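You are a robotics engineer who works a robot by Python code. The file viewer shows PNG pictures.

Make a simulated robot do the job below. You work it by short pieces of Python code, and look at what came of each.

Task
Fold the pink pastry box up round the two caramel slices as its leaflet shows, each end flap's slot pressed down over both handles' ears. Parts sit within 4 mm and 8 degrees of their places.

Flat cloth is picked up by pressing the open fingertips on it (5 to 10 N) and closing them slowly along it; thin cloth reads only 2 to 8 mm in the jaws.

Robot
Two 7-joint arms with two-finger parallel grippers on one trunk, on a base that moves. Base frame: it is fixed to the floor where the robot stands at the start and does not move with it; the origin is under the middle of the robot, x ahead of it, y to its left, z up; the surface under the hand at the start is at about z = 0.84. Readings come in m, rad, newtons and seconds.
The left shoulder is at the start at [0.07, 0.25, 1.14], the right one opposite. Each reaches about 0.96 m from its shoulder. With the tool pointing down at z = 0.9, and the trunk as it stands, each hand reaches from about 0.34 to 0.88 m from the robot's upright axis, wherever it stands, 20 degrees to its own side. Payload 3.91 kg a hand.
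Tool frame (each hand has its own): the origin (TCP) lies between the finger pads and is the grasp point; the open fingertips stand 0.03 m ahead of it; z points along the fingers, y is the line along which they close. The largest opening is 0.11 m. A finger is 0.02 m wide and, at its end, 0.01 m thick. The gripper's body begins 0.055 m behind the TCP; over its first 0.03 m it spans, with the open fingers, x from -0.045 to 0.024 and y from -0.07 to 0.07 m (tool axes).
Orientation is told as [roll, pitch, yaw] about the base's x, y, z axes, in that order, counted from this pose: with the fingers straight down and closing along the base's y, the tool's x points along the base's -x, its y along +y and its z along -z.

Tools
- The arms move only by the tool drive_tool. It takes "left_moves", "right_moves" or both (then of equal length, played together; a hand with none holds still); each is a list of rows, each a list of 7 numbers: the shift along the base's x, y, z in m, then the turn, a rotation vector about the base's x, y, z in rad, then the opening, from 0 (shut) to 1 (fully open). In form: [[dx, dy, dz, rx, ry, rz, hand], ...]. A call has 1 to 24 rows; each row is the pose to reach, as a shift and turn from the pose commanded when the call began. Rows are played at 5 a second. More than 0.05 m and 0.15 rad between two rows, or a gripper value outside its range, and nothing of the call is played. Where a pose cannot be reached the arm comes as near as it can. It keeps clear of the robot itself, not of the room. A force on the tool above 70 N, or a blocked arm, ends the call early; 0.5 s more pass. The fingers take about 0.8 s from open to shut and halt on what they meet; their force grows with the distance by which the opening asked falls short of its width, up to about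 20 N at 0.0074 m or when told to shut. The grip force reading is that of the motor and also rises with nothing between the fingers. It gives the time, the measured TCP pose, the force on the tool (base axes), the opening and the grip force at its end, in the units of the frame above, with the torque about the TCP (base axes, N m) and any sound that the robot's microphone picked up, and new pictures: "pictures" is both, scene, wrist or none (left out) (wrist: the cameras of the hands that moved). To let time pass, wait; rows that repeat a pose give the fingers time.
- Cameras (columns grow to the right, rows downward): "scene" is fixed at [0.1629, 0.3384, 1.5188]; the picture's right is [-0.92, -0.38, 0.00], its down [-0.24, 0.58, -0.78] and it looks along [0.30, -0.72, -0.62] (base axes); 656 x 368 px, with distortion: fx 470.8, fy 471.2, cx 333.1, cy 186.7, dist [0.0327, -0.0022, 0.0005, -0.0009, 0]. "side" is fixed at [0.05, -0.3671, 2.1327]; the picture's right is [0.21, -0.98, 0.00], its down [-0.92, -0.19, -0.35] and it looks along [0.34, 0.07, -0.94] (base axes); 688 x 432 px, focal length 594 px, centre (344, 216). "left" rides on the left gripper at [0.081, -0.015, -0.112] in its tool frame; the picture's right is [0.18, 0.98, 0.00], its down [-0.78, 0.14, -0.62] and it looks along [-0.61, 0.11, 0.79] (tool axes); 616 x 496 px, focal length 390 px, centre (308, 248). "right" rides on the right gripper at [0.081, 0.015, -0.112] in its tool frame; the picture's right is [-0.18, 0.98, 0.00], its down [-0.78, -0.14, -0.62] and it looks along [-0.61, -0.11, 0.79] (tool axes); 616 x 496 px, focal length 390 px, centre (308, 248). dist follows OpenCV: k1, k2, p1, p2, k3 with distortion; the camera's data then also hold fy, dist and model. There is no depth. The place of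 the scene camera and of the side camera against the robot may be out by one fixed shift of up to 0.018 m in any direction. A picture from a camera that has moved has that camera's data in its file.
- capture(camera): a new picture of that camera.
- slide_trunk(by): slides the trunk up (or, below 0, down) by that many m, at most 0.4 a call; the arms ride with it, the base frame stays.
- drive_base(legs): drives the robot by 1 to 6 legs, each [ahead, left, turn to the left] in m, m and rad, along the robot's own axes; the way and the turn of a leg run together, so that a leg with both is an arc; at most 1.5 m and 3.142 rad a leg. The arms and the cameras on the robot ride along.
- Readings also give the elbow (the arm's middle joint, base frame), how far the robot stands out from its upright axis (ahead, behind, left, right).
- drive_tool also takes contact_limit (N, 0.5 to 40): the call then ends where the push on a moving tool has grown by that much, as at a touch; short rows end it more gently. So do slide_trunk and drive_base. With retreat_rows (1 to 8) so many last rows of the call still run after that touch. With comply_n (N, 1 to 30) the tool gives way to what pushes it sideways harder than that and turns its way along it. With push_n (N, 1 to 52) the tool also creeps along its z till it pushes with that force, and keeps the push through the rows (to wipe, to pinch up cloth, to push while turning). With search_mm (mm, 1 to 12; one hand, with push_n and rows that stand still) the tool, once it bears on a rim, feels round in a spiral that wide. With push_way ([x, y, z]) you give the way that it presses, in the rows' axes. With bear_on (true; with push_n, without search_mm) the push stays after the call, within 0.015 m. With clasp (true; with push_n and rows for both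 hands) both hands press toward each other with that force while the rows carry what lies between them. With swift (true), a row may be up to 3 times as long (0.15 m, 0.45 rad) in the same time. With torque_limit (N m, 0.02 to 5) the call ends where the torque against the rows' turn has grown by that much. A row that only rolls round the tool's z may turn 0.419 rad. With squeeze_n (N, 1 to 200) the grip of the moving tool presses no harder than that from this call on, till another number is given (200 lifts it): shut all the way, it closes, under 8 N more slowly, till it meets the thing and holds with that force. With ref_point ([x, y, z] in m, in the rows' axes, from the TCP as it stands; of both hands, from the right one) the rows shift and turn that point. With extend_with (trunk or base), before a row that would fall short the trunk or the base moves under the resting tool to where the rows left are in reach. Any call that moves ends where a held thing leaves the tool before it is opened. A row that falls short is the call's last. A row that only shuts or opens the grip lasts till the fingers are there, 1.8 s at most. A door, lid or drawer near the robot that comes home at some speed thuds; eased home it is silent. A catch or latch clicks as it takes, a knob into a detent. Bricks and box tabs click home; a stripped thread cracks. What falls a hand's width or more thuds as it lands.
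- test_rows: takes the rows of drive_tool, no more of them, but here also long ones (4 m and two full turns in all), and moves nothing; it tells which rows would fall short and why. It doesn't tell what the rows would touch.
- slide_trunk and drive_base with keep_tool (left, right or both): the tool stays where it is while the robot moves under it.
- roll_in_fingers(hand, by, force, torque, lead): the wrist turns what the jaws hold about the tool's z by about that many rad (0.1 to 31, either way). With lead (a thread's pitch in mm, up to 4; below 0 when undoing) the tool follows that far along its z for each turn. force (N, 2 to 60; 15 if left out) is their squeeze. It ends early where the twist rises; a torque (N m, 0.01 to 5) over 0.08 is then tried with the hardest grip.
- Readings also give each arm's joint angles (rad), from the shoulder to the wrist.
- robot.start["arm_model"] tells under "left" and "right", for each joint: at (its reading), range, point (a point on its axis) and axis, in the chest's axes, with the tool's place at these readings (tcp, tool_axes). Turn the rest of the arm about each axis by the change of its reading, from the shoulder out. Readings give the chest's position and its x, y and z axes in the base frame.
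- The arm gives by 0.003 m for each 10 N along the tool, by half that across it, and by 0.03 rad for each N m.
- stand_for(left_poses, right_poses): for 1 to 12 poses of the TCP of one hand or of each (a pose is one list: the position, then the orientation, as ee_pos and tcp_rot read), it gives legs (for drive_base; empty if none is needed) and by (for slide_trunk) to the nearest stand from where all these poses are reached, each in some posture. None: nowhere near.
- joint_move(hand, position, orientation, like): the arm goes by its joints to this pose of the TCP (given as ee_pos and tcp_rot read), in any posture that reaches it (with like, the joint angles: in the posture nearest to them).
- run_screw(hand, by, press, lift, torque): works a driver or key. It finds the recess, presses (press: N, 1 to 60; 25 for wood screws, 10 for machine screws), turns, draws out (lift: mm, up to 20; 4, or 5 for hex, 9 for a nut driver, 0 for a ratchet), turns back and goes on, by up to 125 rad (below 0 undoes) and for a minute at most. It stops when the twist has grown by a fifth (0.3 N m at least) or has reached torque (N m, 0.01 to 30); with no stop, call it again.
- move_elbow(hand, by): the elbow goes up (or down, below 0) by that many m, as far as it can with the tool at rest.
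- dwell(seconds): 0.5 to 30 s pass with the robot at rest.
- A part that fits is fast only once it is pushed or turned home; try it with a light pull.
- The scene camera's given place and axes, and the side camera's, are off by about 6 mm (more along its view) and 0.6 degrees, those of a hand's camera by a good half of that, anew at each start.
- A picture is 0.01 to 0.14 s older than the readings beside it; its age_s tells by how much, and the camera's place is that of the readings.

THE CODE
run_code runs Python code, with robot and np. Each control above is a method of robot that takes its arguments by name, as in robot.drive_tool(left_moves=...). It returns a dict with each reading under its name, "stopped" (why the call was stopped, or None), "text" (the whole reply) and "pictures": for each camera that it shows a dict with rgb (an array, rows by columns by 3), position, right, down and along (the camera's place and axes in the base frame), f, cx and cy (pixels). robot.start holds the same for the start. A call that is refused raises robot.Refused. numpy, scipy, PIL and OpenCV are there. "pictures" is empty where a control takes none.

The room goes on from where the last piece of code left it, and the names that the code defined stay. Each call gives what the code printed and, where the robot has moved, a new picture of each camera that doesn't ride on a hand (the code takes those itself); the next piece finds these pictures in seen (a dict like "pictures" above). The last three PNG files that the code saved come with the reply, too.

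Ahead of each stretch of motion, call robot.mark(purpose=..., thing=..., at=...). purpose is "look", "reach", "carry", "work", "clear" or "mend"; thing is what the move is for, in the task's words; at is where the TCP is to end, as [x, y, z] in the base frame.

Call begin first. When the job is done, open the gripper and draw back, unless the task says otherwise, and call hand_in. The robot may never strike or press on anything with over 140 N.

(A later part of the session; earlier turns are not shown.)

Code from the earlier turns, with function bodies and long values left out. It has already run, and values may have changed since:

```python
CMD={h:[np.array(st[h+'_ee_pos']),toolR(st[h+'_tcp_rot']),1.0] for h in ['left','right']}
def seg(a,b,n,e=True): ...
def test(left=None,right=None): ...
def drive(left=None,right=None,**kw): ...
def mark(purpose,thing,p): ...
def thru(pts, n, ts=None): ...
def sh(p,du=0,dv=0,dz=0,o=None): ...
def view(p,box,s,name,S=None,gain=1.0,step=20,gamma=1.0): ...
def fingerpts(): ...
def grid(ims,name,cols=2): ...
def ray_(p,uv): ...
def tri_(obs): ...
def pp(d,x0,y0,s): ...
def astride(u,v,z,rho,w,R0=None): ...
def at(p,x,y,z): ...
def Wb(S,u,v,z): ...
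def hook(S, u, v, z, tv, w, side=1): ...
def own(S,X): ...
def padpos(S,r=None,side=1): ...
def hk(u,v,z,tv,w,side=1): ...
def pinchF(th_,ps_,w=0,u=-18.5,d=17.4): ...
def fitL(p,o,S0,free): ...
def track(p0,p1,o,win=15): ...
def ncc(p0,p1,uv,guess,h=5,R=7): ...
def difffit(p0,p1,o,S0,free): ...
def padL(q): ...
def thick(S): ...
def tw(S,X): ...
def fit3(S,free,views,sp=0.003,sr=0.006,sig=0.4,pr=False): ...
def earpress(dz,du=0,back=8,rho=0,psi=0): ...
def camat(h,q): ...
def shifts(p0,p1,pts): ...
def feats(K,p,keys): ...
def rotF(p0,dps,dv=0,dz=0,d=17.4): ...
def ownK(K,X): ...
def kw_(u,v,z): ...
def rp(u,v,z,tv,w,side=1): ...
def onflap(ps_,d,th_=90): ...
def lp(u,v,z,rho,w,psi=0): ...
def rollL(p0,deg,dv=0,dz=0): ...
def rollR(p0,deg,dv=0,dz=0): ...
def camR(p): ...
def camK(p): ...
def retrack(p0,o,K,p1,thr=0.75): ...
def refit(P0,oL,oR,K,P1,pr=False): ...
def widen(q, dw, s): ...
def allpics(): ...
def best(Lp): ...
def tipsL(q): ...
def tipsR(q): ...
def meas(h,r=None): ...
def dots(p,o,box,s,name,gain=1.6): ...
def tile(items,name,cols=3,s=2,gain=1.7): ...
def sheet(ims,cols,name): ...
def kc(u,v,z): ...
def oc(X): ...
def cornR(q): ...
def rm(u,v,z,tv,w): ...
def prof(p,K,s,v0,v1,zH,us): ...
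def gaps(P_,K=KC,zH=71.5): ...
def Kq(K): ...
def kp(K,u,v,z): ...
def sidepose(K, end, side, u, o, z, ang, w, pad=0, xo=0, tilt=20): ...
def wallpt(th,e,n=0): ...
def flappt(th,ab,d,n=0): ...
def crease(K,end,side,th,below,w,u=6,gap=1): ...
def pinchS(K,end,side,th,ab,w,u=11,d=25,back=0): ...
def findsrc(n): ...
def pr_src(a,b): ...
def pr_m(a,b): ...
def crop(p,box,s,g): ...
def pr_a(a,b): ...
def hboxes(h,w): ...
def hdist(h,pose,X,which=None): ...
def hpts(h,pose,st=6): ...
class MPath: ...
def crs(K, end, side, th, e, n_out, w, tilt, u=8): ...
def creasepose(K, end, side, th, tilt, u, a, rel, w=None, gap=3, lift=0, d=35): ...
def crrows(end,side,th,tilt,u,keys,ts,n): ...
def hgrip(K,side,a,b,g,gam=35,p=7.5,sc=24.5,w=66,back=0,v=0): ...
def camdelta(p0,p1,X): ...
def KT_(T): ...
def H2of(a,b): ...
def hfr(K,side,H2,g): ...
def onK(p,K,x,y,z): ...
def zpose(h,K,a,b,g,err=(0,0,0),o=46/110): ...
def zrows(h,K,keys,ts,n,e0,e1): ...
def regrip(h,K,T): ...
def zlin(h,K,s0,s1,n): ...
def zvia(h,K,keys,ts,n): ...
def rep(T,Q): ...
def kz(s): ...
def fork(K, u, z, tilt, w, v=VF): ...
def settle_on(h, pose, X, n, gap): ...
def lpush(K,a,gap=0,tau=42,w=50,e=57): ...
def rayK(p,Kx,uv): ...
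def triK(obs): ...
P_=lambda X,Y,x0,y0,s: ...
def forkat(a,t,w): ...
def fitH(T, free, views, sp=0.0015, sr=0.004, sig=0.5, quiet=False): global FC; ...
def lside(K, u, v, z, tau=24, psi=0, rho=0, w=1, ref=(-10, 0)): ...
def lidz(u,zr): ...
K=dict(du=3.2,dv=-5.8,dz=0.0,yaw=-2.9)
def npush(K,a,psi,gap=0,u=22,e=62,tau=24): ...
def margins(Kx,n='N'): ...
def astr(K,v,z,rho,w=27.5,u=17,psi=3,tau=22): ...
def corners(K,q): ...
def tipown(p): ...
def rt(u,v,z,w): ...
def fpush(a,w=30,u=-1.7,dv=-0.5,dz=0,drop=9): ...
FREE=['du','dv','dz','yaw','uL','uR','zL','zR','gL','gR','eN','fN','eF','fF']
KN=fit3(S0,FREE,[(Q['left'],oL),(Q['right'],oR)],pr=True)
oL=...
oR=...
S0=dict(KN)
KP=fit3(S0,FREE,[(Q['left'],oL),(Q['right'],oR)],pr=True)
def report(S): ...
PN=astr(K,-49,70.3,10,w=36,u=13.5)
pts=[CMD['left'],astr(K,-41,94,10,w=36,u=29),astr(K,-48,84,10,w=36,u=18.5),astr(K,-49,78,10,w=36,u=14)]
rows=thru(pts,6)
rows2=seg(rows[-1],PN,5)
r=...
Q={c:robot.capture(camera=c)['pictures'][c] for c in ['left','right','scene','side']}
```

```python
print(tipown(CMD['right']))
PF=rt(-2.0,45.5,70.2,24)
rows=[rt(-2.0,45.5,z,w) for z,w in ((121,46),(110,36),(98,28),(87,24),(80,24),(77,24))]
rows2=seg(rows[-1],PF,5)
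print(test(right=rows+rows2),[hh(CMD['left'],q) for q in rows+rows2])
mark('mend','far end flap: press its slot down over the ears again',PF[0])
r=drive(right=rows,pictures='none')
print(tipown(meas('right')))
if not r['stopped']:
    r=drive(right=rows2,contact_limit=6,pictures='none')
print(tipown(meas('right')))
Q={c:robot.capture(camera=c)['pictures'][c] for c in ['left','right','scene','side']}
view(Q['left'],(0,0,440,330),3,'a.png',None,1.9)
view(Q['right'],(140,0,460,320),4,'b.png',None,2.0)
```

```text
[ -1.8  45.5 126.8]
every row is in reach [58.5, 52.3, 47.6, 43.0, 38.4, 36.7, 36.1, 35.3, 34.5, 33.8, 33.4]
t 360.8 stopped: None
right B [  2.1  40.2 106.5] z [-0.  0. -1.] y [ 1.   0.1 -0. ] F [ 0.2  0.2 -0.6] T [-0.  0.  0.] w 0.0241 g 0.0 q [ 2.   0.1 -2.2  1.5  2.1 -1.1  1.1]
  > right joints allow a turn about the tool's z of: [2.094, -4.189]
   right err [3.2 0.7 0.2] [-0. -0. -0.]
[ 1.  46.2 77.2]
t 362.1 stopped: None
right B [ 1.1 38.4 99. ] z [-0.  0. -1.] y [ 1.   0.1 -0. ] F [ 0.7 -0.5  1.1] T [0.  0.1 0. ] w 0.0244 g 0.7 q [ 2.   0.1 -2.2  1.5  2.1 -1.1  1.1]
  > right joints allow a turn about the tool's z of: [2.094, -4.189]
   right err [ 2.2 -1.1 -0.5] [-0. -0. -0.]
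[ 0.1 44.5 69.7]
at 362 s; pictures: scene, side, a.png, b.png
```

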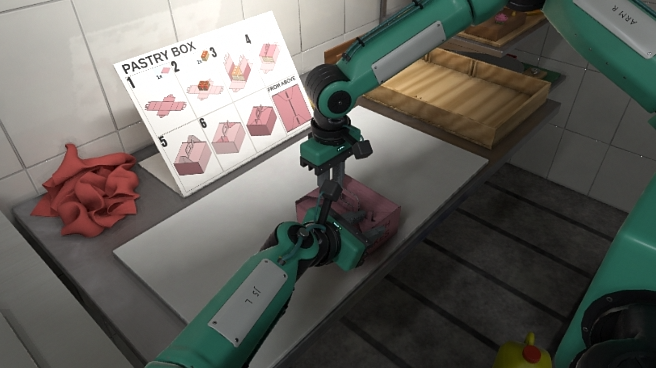

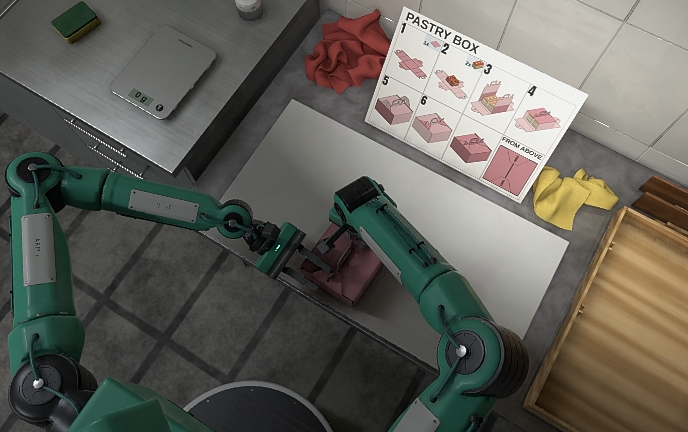

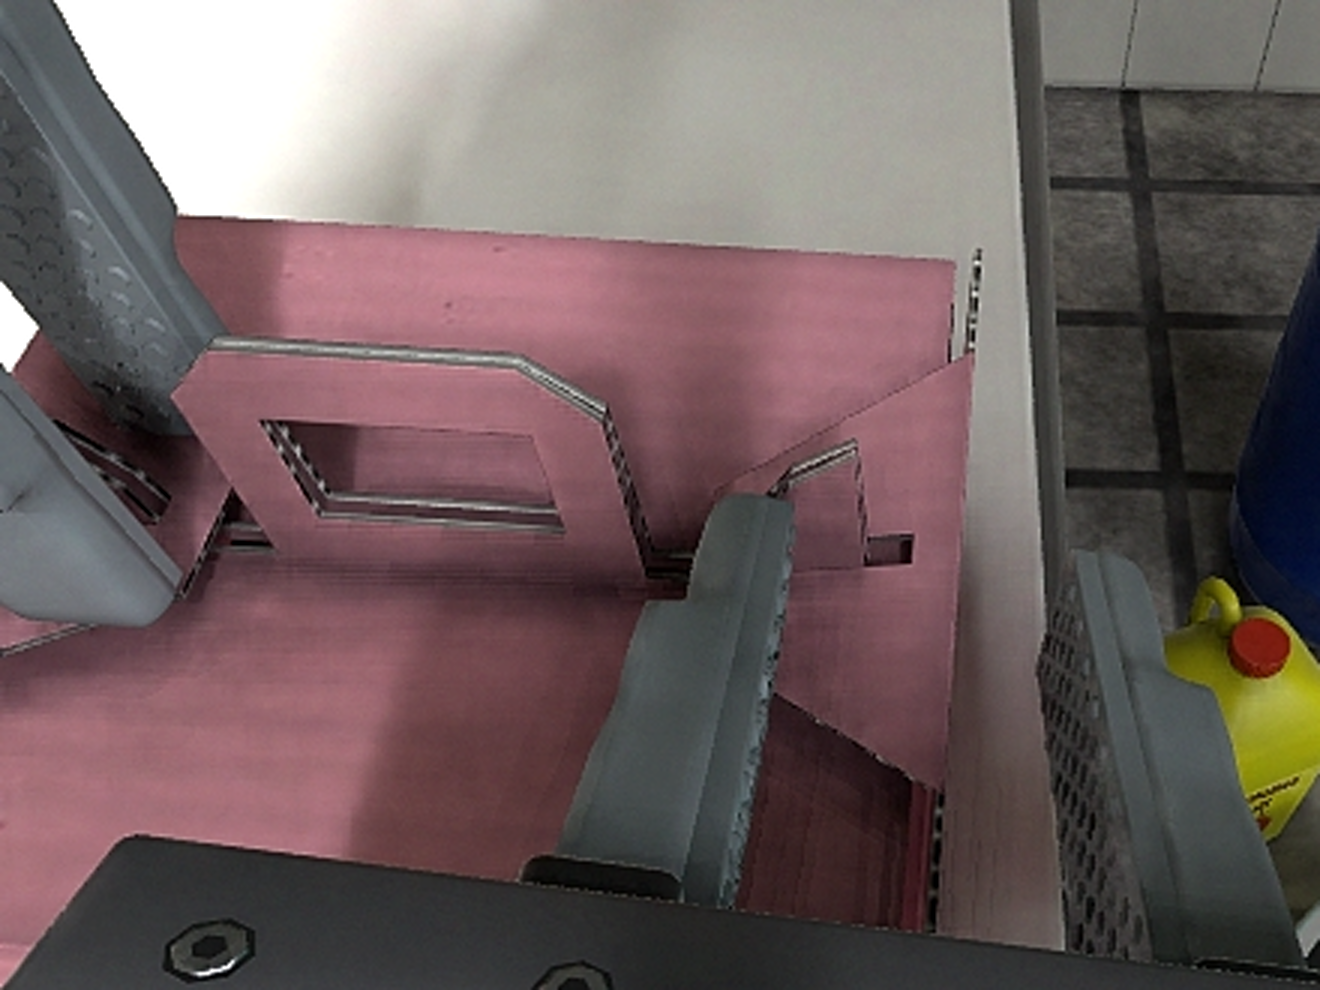

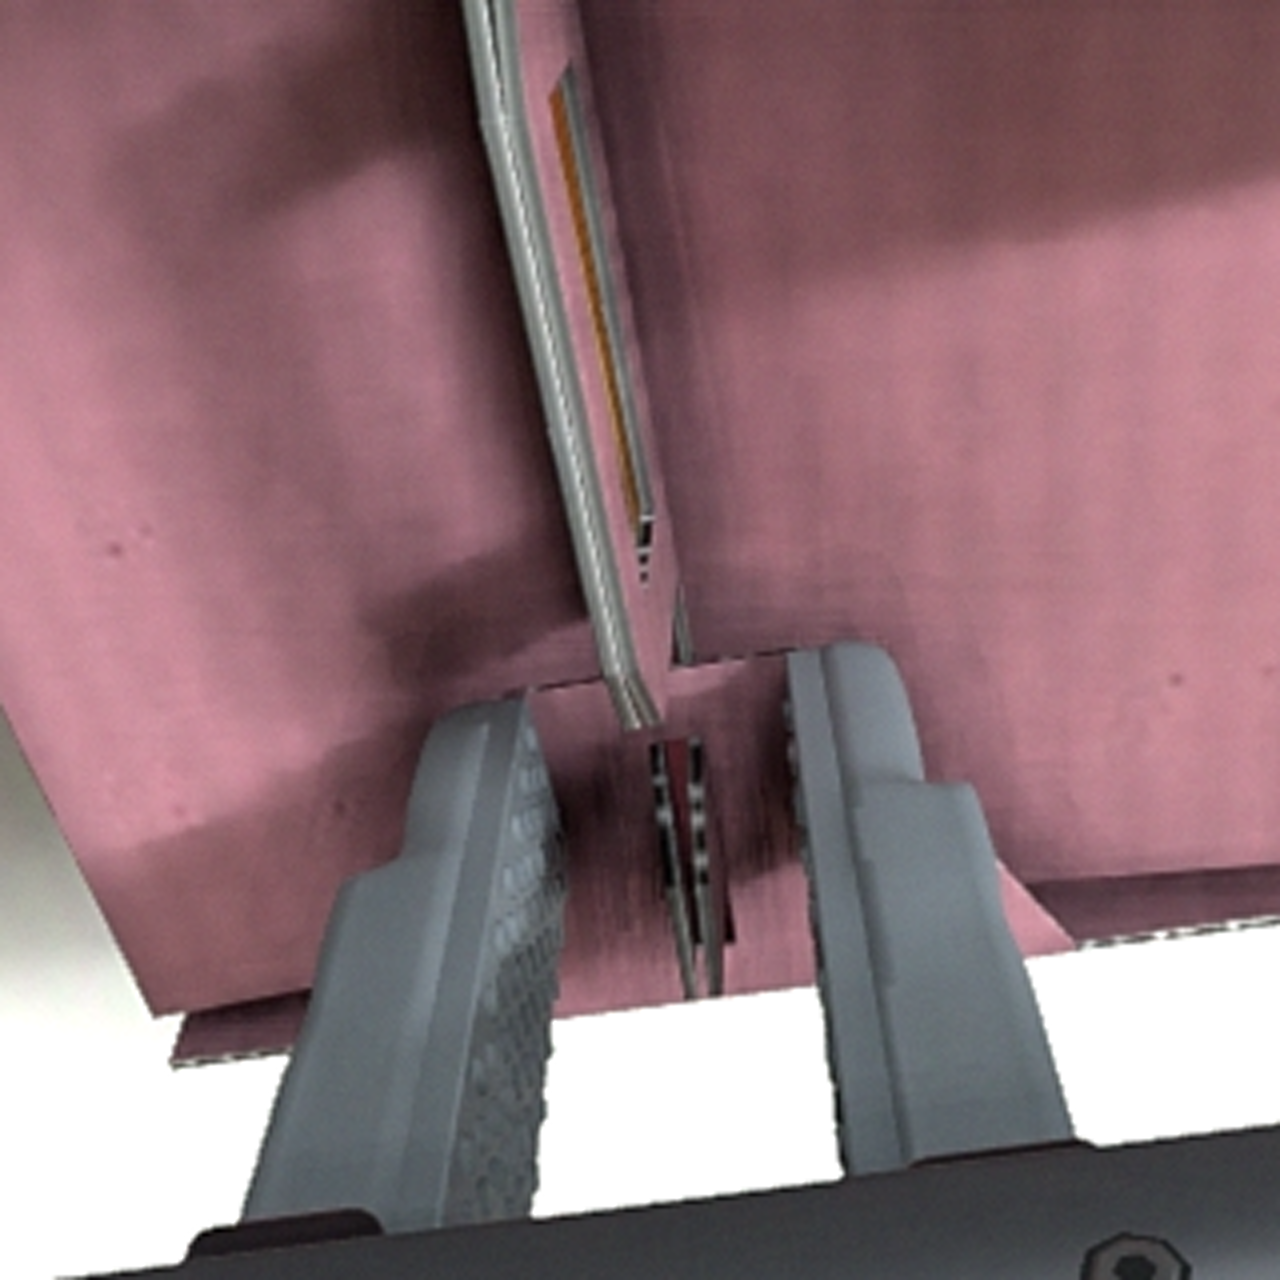

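```python
l0=CMD['left']; r0=CMD['right']
lrows=[sh(l0,du,dv,dz) for du,dv,dz in ((0,0,0.8),(0,0,1.7),(0,0,2.6),(0,0,3.5),(0,0,4.4),(0,0,5.4),(0.3,0,6.8),(1.5,0,9.5),(5,1,15),(12,5,23),(21,11,32),(29,16,39),(34,19,43))]
rrows=[sh(r0,0,0,dz,oo/110) for dz,oo in ((0.6,24),(1.2,24),(1.9,24),(2.6,24),(3.3,24),(4.1,24),(5.3,24),(8,24),(14,28),(25,34),(38,38),(50,40),(57,40))]
print(test(left=lrows,right=rrows),[hh(a,b) for a,b in zip(lrows,rrows)])
mark('clear','pastry box',rrows[-1][0])
r=drive(left=lrows,right=rrows,pictures='none')
d=robot.dwell(seconds=2)
print([l for l in d['text'].split('\n') if 'force' in l or 'sound' in l or 'click' in l])
Q={c:robot.capture(camera=c)['pictures'][c] for c in ['left','right','scene','side']}
view(Q['left'],(30,85,210,295),6,'a.png',None,2.0)
view(Q['left'],(210,85,380,255),7,'b.png',None,2.0)
view(Q['right'],(190,100,440,215),6,'c.png',None,2.0)
```

```text
every row is in reach [33.3, 33.2, 33.1, 33.0, 32.9, 32.8, 32.9, 33.4, 34.3, 36.8, 42.1, 49.4, 54.5]
t 365.3 stopped: None
left B [ 77.1 -54.7 129.3] z [-0.9  0.  -0.4] y [ 0.1 -1.  -0.2] F [-0.3 -0.2  0.2] T [-0.  0.  0.] w 0.0355 g 0.1 q [ 1.5  0.9 -1.7  2.  -0.7  0.5 -1.3]
right B [  1.6  38.7 155.8] z [-0.  0. -1.] y [ 1.   0.1 -0. ] F [-0.8 -0.8  0.2] T [0. 0. 0.] w 0.0404 g 0.0 q [ 2.1  0.2 -2.1  1.5  2.1 -1.2  1.1]
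  > left joints allow a turn about the tool's z of: [1.92, -5.411]
  > right joints allow a turn about the tool's z of: [2.094, -4.189]
   left err [-1.3 -0.1 -0.7] [0. 0. 0.]
   right err [ 2.7 -0.9 -0.7] [-0. -0. -0.]
['left_contact_force: [-0.6, 0.4, -0.1]', 'left_mean force: [0.02, 0.12, -0.03]', 'left_finger_force: 0.1', 'right_contact_force: [0.5, -0.6, 0.7]', 'right_mean force: [0.14, -0.17, -0.07]', 'right_finger_force: 0.0']
at 367 s; pictures: scene, side, a.png, b.png, c.png
```

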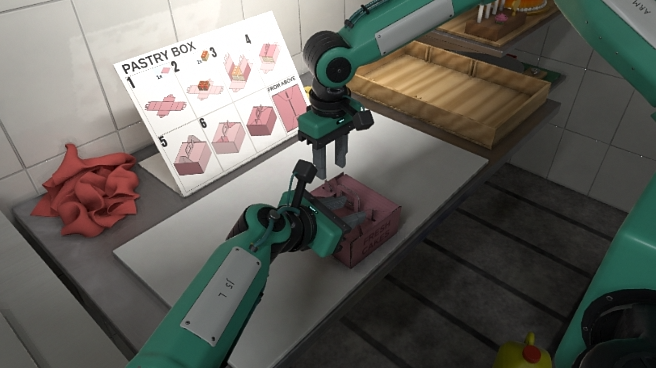

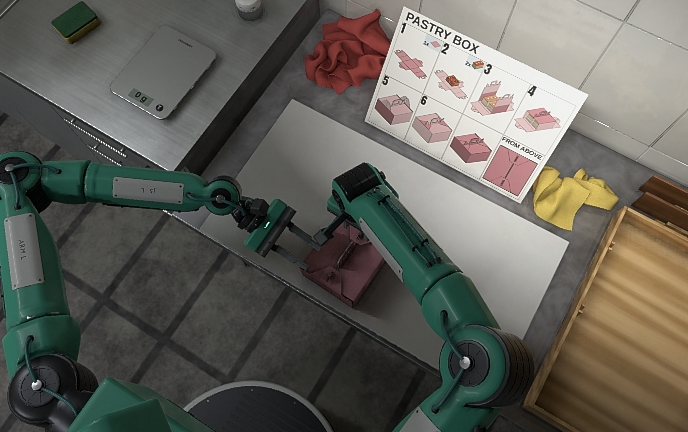

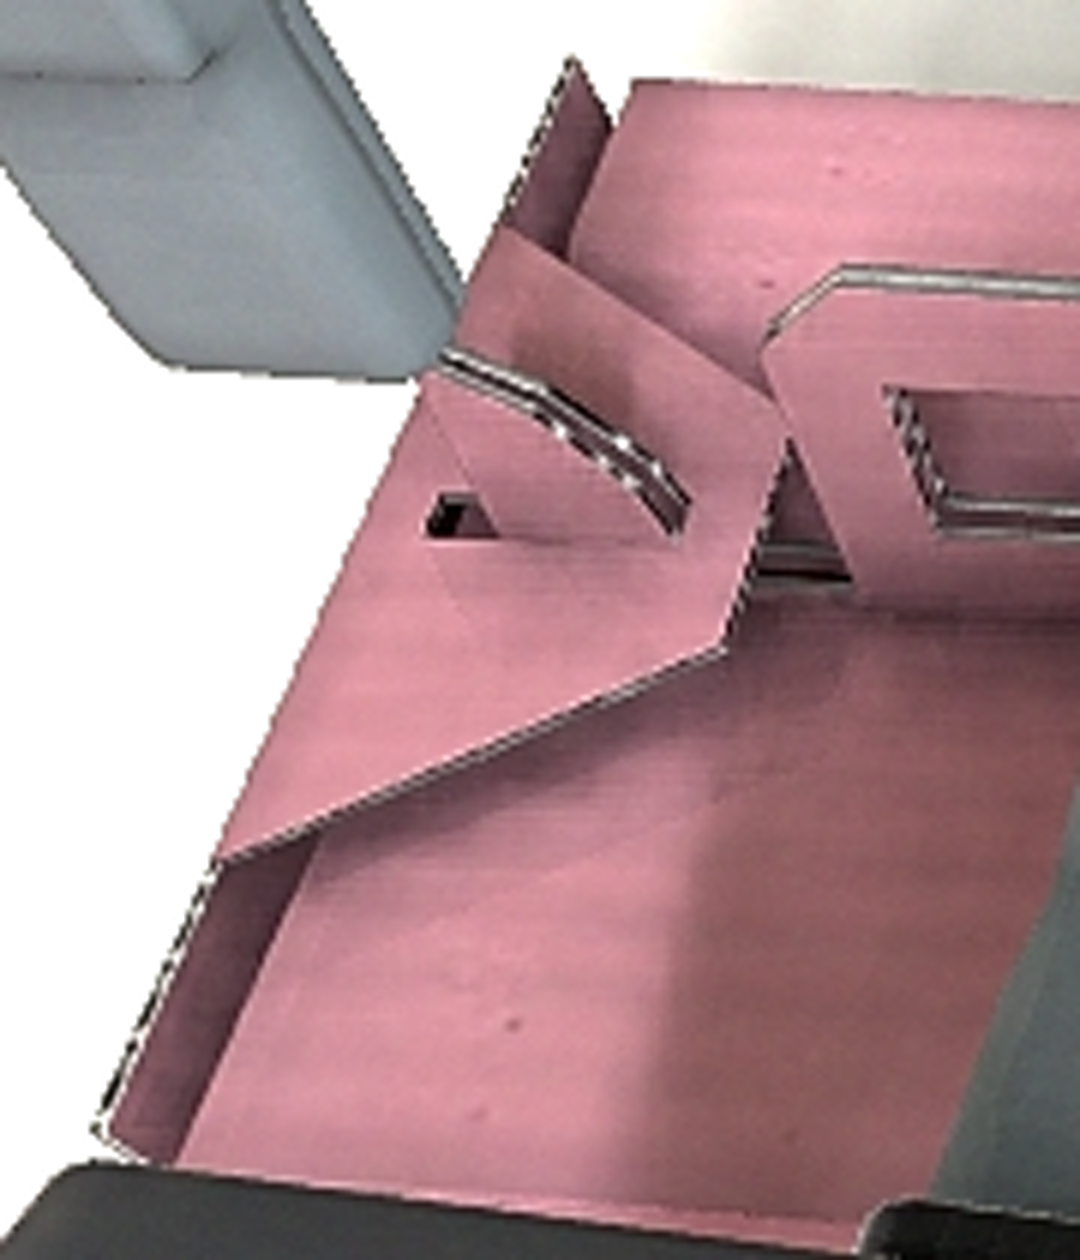

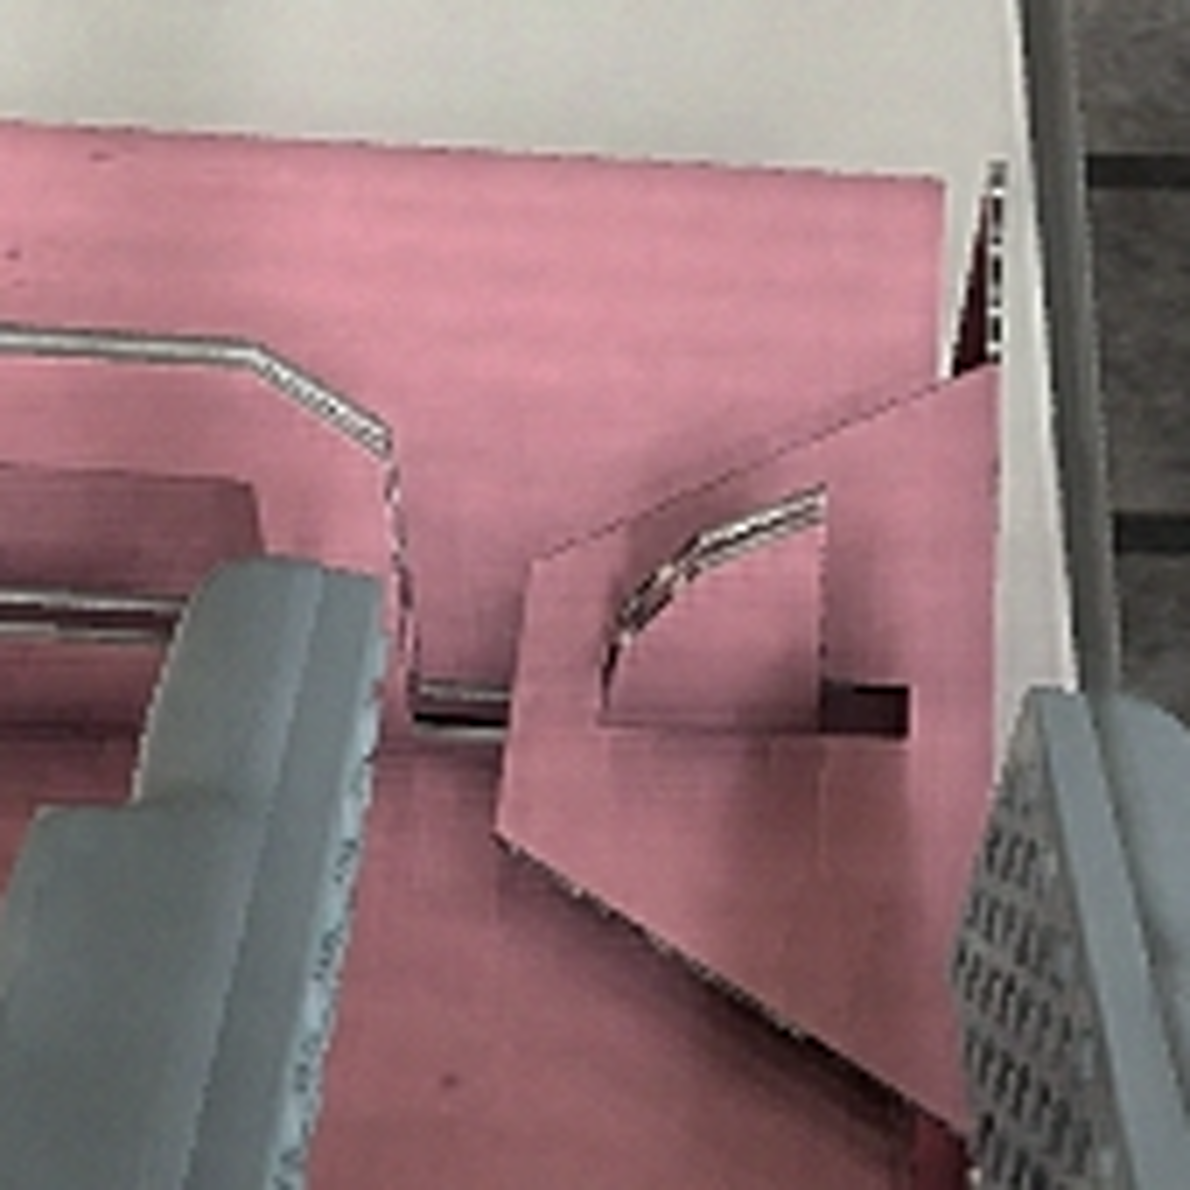

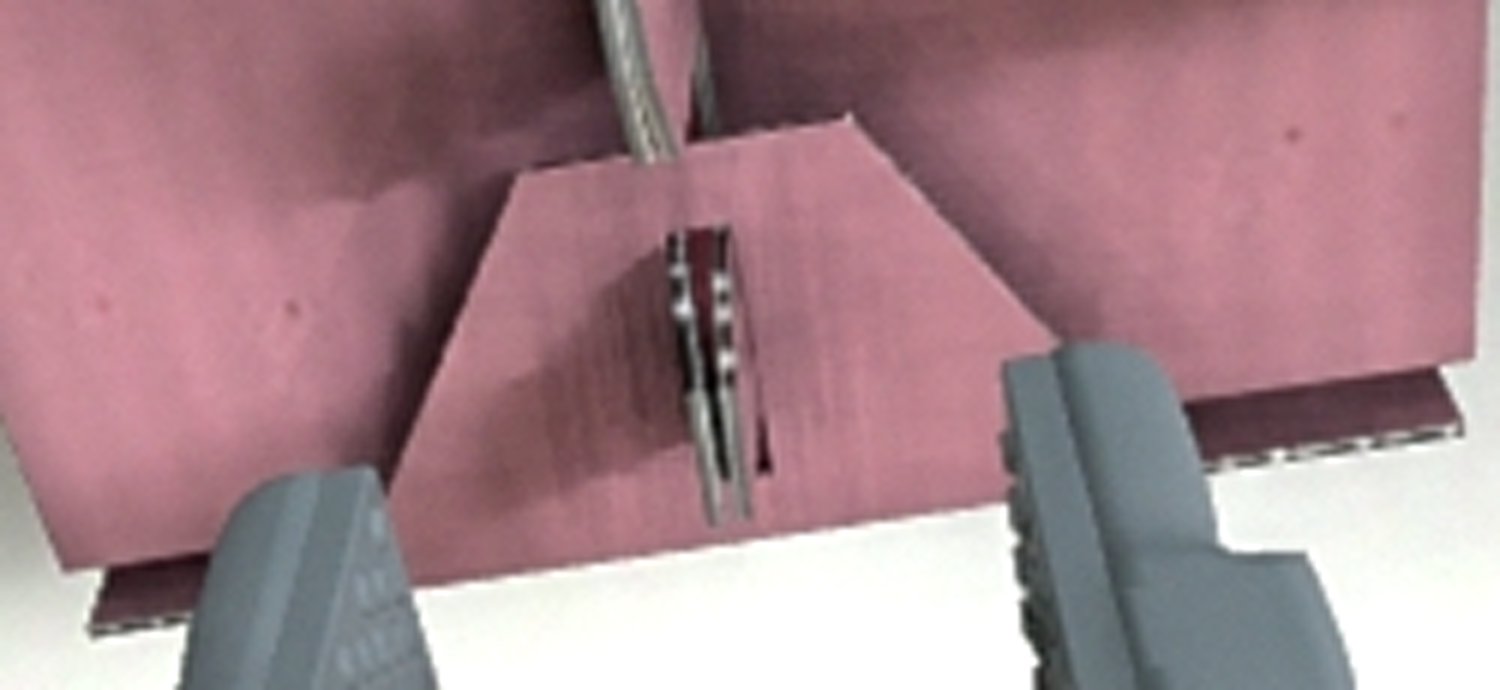

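```python
QB=Q
oL=pp({('w',-1,1,1):(633,78),('ew',-1,1,0):(573,57),('fb',-1,1,1):(500,223),('fb',1,1,1):(217,859),('ew',1,1,0):(95,1131),('ft',1,1,1):(722,645),
('s0',1,1,1):(423,538),('s0',-1,1,1):(439,494),('s1',1,1,1):(683,546),('top',1,1,1):(838,287),('hole1',1,1,1):(881,386),('hole0',1,1,1):(936,537),('w',1,1,1):(176,1162),('ear',-1,1,1):(446,345)},30,85,6)
oL.update(pp({('w',-1,-1,1):(945,181),('ew',-1,-1,0):(997,160),('fb',-1,-1,1):(999,364),('ft',-1,-1,1):(534,563),('ft',1,-1,1):(497,830),('ear',1,-1,1):(825,519),('ear',-1,-1,1):(825,486),
('top',1,-1,1):(247,371),('hole1',1,-1,1):(252,484),('s1',1,-1,1):(600,724),('s0',-1,-1,1):(910,686),('s0',1,-1,1):(908,737)},210,85,7))
oR=pp({('ft',-1,1,1):(519,175),('ft',1,1,1):(849,118),('s1',-1,1,1):(664,233),('s1',1,1,1):(729,224),('s0',1,1,1):(774,471),
('ear',-1,1,1):(707,527),('ear',1,1,1):(752,520),('ch',-1,1,1):(639,166),('ch',1,1,1):(680,160),('w',-1,1,1):(62,573),('w',1,1,1):(1475,356),('ew',1,1,0):(1466,429),('ew',-1,1,0):(88,633)},190,100,6)
KQ2=fit3(KP,FREE,[(Q['left'],oL),(Q['right'],oR)],pr=True)
report(KQ2)
```

```text
rms 0.66 {'du': '4.6+-2.2', 'dv': '-5.4+-2.2', 'dz': '0.9+-2.2', 'yaw': '-3.3+-0.3', 'uL': '1.8+-0.3', 'uR': '3.1+-0.3', 'zL': '65.8+-0.3', 'zR': '65.1+-0.4', 'gL': '91.7+-0.5', 'gR': '93.4+-0.6', 'eN': '87.0+-0.1', 'fN': '182.0+-0.4', 'eF': '87.3+-0.1', 'fF': '177.5+-0.4'} [-0.   0.2 -0.2 -0.5  0.8  0.1  0.  -0.2  0.2 -0.3 -0.9 -0.1]
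[(('w', -1, 1, 1), [1.0, 0.6]), (('fb', 1, 1, 1), [-1.2, 0.1]), (('s0', -1, 1, 1), [1.0, -0.2]), (('w', 1, 1, 1), [0.5, 1.9]), (('ear', -1, 1, 1), [-3.4, -1.0]), (('ear', -1, -1, 1), [-0.4, 1.0]), (('top', 1, -1, 1), [1.1, 0.1]), (('hole1', 1, -1, 1), [0.6, -1.1]), (('s1', 1, 1, 1), [-0.0, -1.0])]
wall -1 centre [ 0.  -1.9 -0.1] max 3.8
wall 1 centre [ 0.   1.7 -0. ] max 3.4
flap -1 centre [ 0.  -3.8 -0.8] max 4.1
flap 1 centre [0.  3.4 0.8] max 3.8
side 1 centre [ 0.4  0.  -0. ] max 0.9
lid 1 centre [ 0.8  0.  -0.8] max 1.7
handle 1 centre [ 0.2  0.  -1.5] max 1.7
side -1 centre [-1.1  0.  -0. ] max 2.1
lid -1 centre [-2.1  0.  -1.1] max 3.0
handle -1 centre [-0.9  0.  -2.3] max 3.0
at 367 s; pictures: none, as the robot has not moved
```

```python
import cv2
d=robot.dwell(seconds=5)
Q={c:robot.capture(camera=c)['pictures'][c] for c in ['left','right','scene','side']}
def track(p0,p1,pts,win=11):
    g0=cv2.cvtColor(p0['rgb'],cv2.COLOR_RGB2GRAY); g1=cv2.cvtColor(p1['rgb'],cv2.COLOR_RGB2GRAY)
    a=np.array(list(pts.values()),np.float32).reshape(-1,1,2)
    b,st,e=cv2.calcOpticalFlowPyrLK(g0,g1,a,None,winSize=(win,win),maxLevel=1)
    return {k:(bb-aa).ravel() for k,aa,bb in zip(pts,a,b)}
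for nm,o in (('left',oL),('right',oR)):
    t=track(QB[nm],Q[nm],o)
    print(nm,{k[:3]:[round(float(x),2) for x in v] for k,v in t.items() if k[0] in('ft','ew','top','ear','w')})
```

```text
left {('w', -1, 1): [-0.07, -0.14], ('ew', -1, 1): [-0.02, -0.17], ('ew', 1, 1): [-0.13, -0.05], ('ft', 1, 1): [-0.11, -0.13], ('top', 1, 1): [3.67, -3.01], ('w', 1, 1): [0.11, -0.08], ('ear', -1, 1): [-0.07, -0.03], ('w', -1, -1): [0.05, -0.35], ('ew', -1, -1): [-0.13, 0.25], ('ft', -1, -1): [1.33, -3.13], ('ft', 1, -1): [0.13, -0.04], ('ear', 1, -1): [-0.03, -0.03], ('ear', -1, -1): [3.61, -1.3], ('top', 1, -1): [16.53, 3.53]}
right {('ft', -1, 1): [-0.17, -0.15], ('ft', 1, 1): [-0.01, -0.33], ('ear', -1, 1): [0.01, -0.37], ('ear', 1, 1): [-0.06, -0.41], ('w', -1, 1): [0.23, -0.46], ('w', 1, 1): [-0.48, -0.42], ('ew', 1, 1): [-0.4, -0.36], ('ew', -1, 1): [0.29, -0.4]}
at 372 s; pictures: scene, side
```

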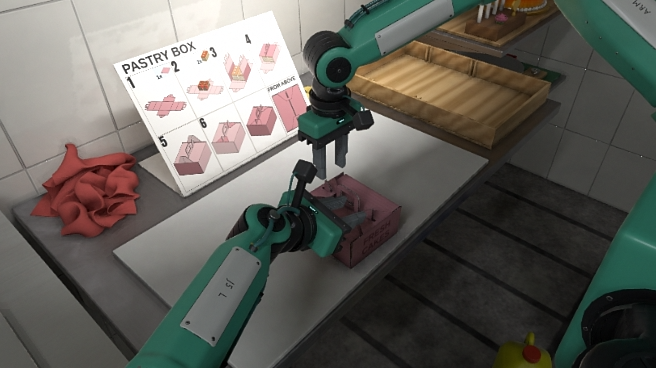

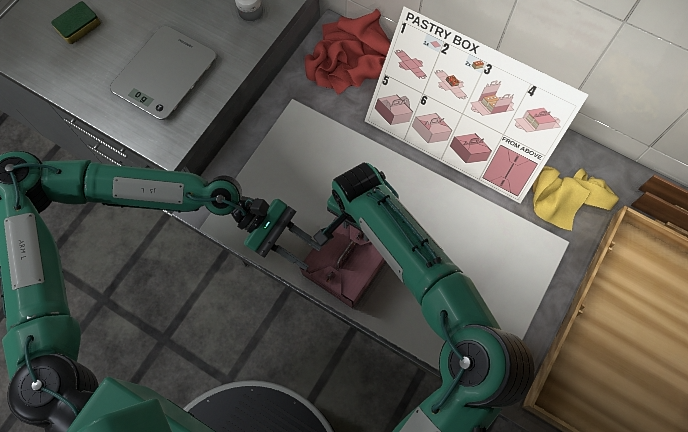

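```python
pts=[CMD['right'],rt(-1.9,26,117,28),rt(-1.8,8,102,20),rt(-1.7,0,87.5,14)]
rows=thru(pts,7)
G=rt(-1.7,0,87.5,0)
print(test(right=rows+[G]),[hh(CMD['left'],q) for q in rows+[G]])
print([round(q[2]*110) for q in rows])
mark('reach','both handles',G[0])
r=drive(right=rows,pictures='none')
print(tipown(meas('right')))
Q={c:robot.capture(camera=c)['pictures'][c] for c in ['left','right','scene','side']}
view(Q['left'],(30,40,400,300),3,'a.png',None,1.9)
view(Q['right'],(180,0,420,300),4,'b.png',None,2.0)
```

```text
every row is in reach [51.5, 44.9, 37.2, 30.4, 26.6, 24.4, 23.8, 25.3]
[35, 30, 26, 22, 19, 17, 14]
t 374.6 stopped: None
right B [  3.6  -6.8 115.6] z [-0.  0. -1.] y [ 1.   0.1 -0. ] F [-1.2 -0.1 -0.8] T [0. 0. 0.] w 0.0141 g 0.0 q [ 2.1  0.2 -2.2  1.7  2.1 -1.1  1.3]
  > right joints allow a turn about the tool's z of: [2.094, -4.363]
   right err [ 2.1 -0.9 -1.2] [-0. -0. -0.]
[ 0.2 -0.7 86.3]
at 375 s; pictures: scene, side, a.png, b.png
```

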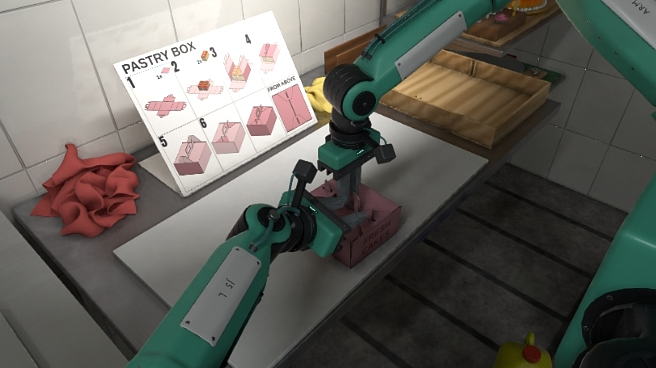

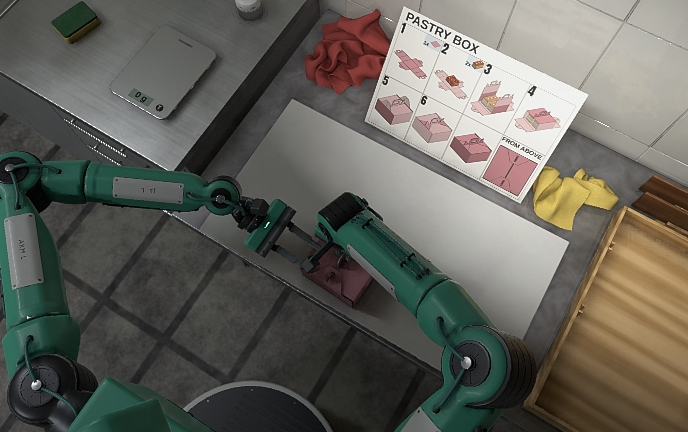

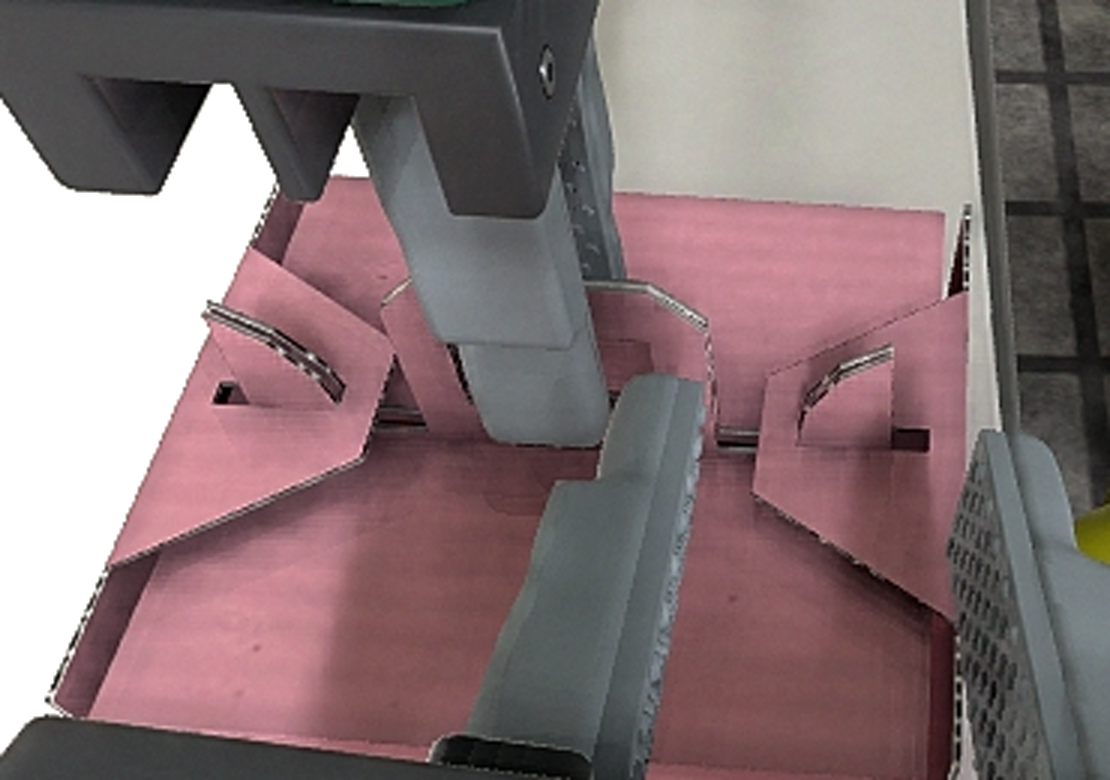

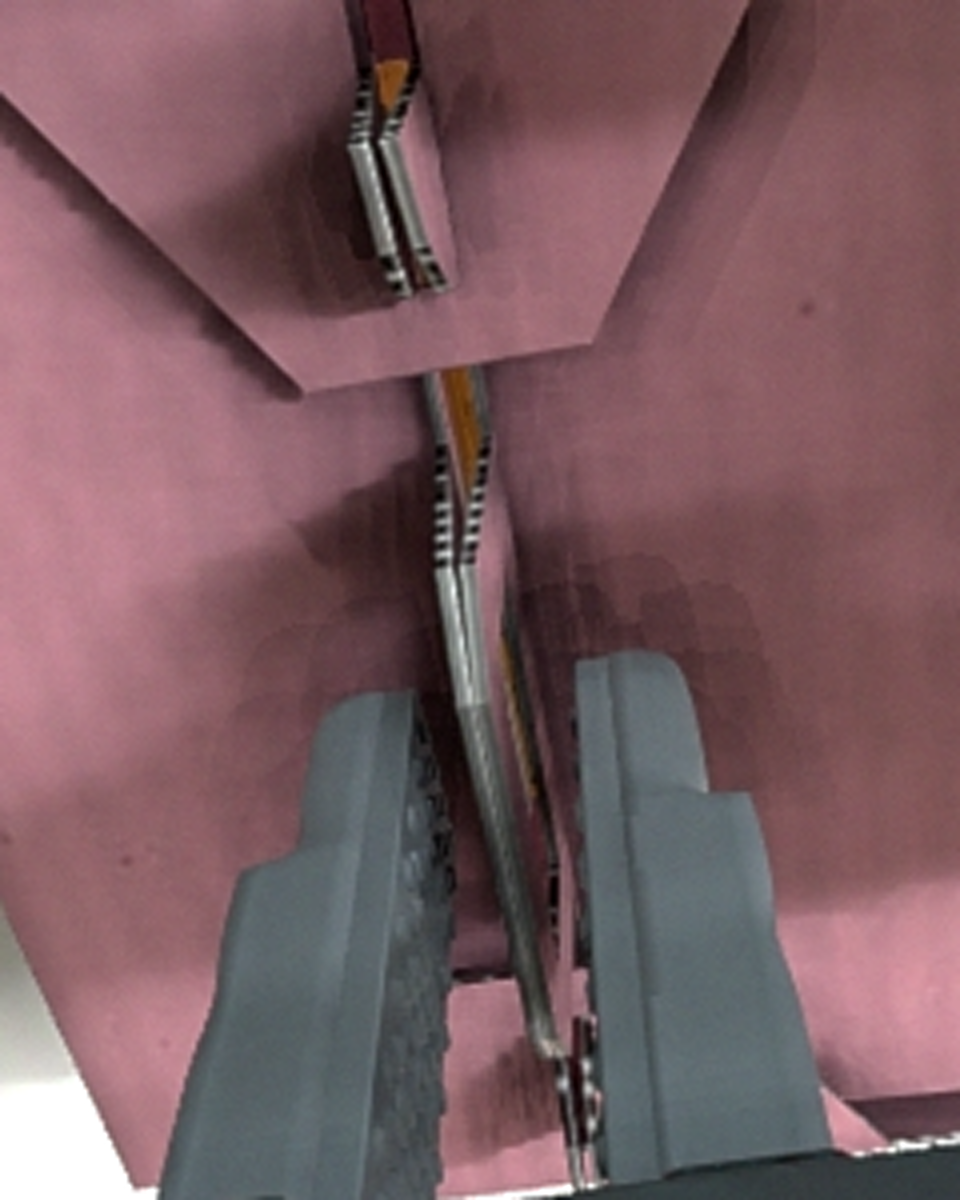

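```python
Q0=Q
mark('work','both handles: draw the ears fully up through both slots',sh(G,0,0,4)[0])
r=drive(right=[G],pictures='none')
U=sh(G,0,0,4.2)
r=drive(right=seg(G,U,4),contact_limit=6,pictures='none')
print(tipown(meas('right')))
Q={c:robot.capture(camera=c)['pictures'][c] for c in ['left','right','scene','side']}
view(Q['left'],(30,85,210,295),6,'a.png',None,2.0)
view(Q['left'],(210,85,380,255),7,'b.png',None,2.0)
view(Q['right'],(180,0,420,300),4,'c.png',None,2.0)
```

```text
t 375.7 stopped: None
right B [  3.4  -6.7 116.1] z [-0.  0. -1.] y [ 1.   0.1 -0. ] F [0.5 0.3 0.7] T [-0.2 -0.  -0. ] w 0.002 g 19.9 q [ 2.1  0.2 -2.2  1.7  2.1 -1.1  1.3]
  > left_mean force: [-0.37, 0.08, -0.09]
  > right_mean force: [0.05, 0.25, -0.09]
  > right joints allow a turn about the tool's z of: [2.094, -4.363]
   right err [ 1.9 -0.8 -0.7] [-0. -0. -0.]
t 376.8 stopped: None
right B [  3.   -6.1 121.5] z [-0.  0. -1.] y [ 1.   0.1 -0. ] F [-0.  -0.1 -0.8] T [-0.1 -0.  -0. ] w 0.002 g 20.1 q [ 2.1  0.2 -2.2  1.7  2.1 -1.1  1.3]
  > right joints allow a turn about the tool's z of: [2.094, -4.363]
   right err [ 1.5 -0.3  0.5] [-0. -0. -0.]
[-0.3 -0.2 92.2]
at 377 s; pictures: scene, side, a.png, b.png, c.png
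```

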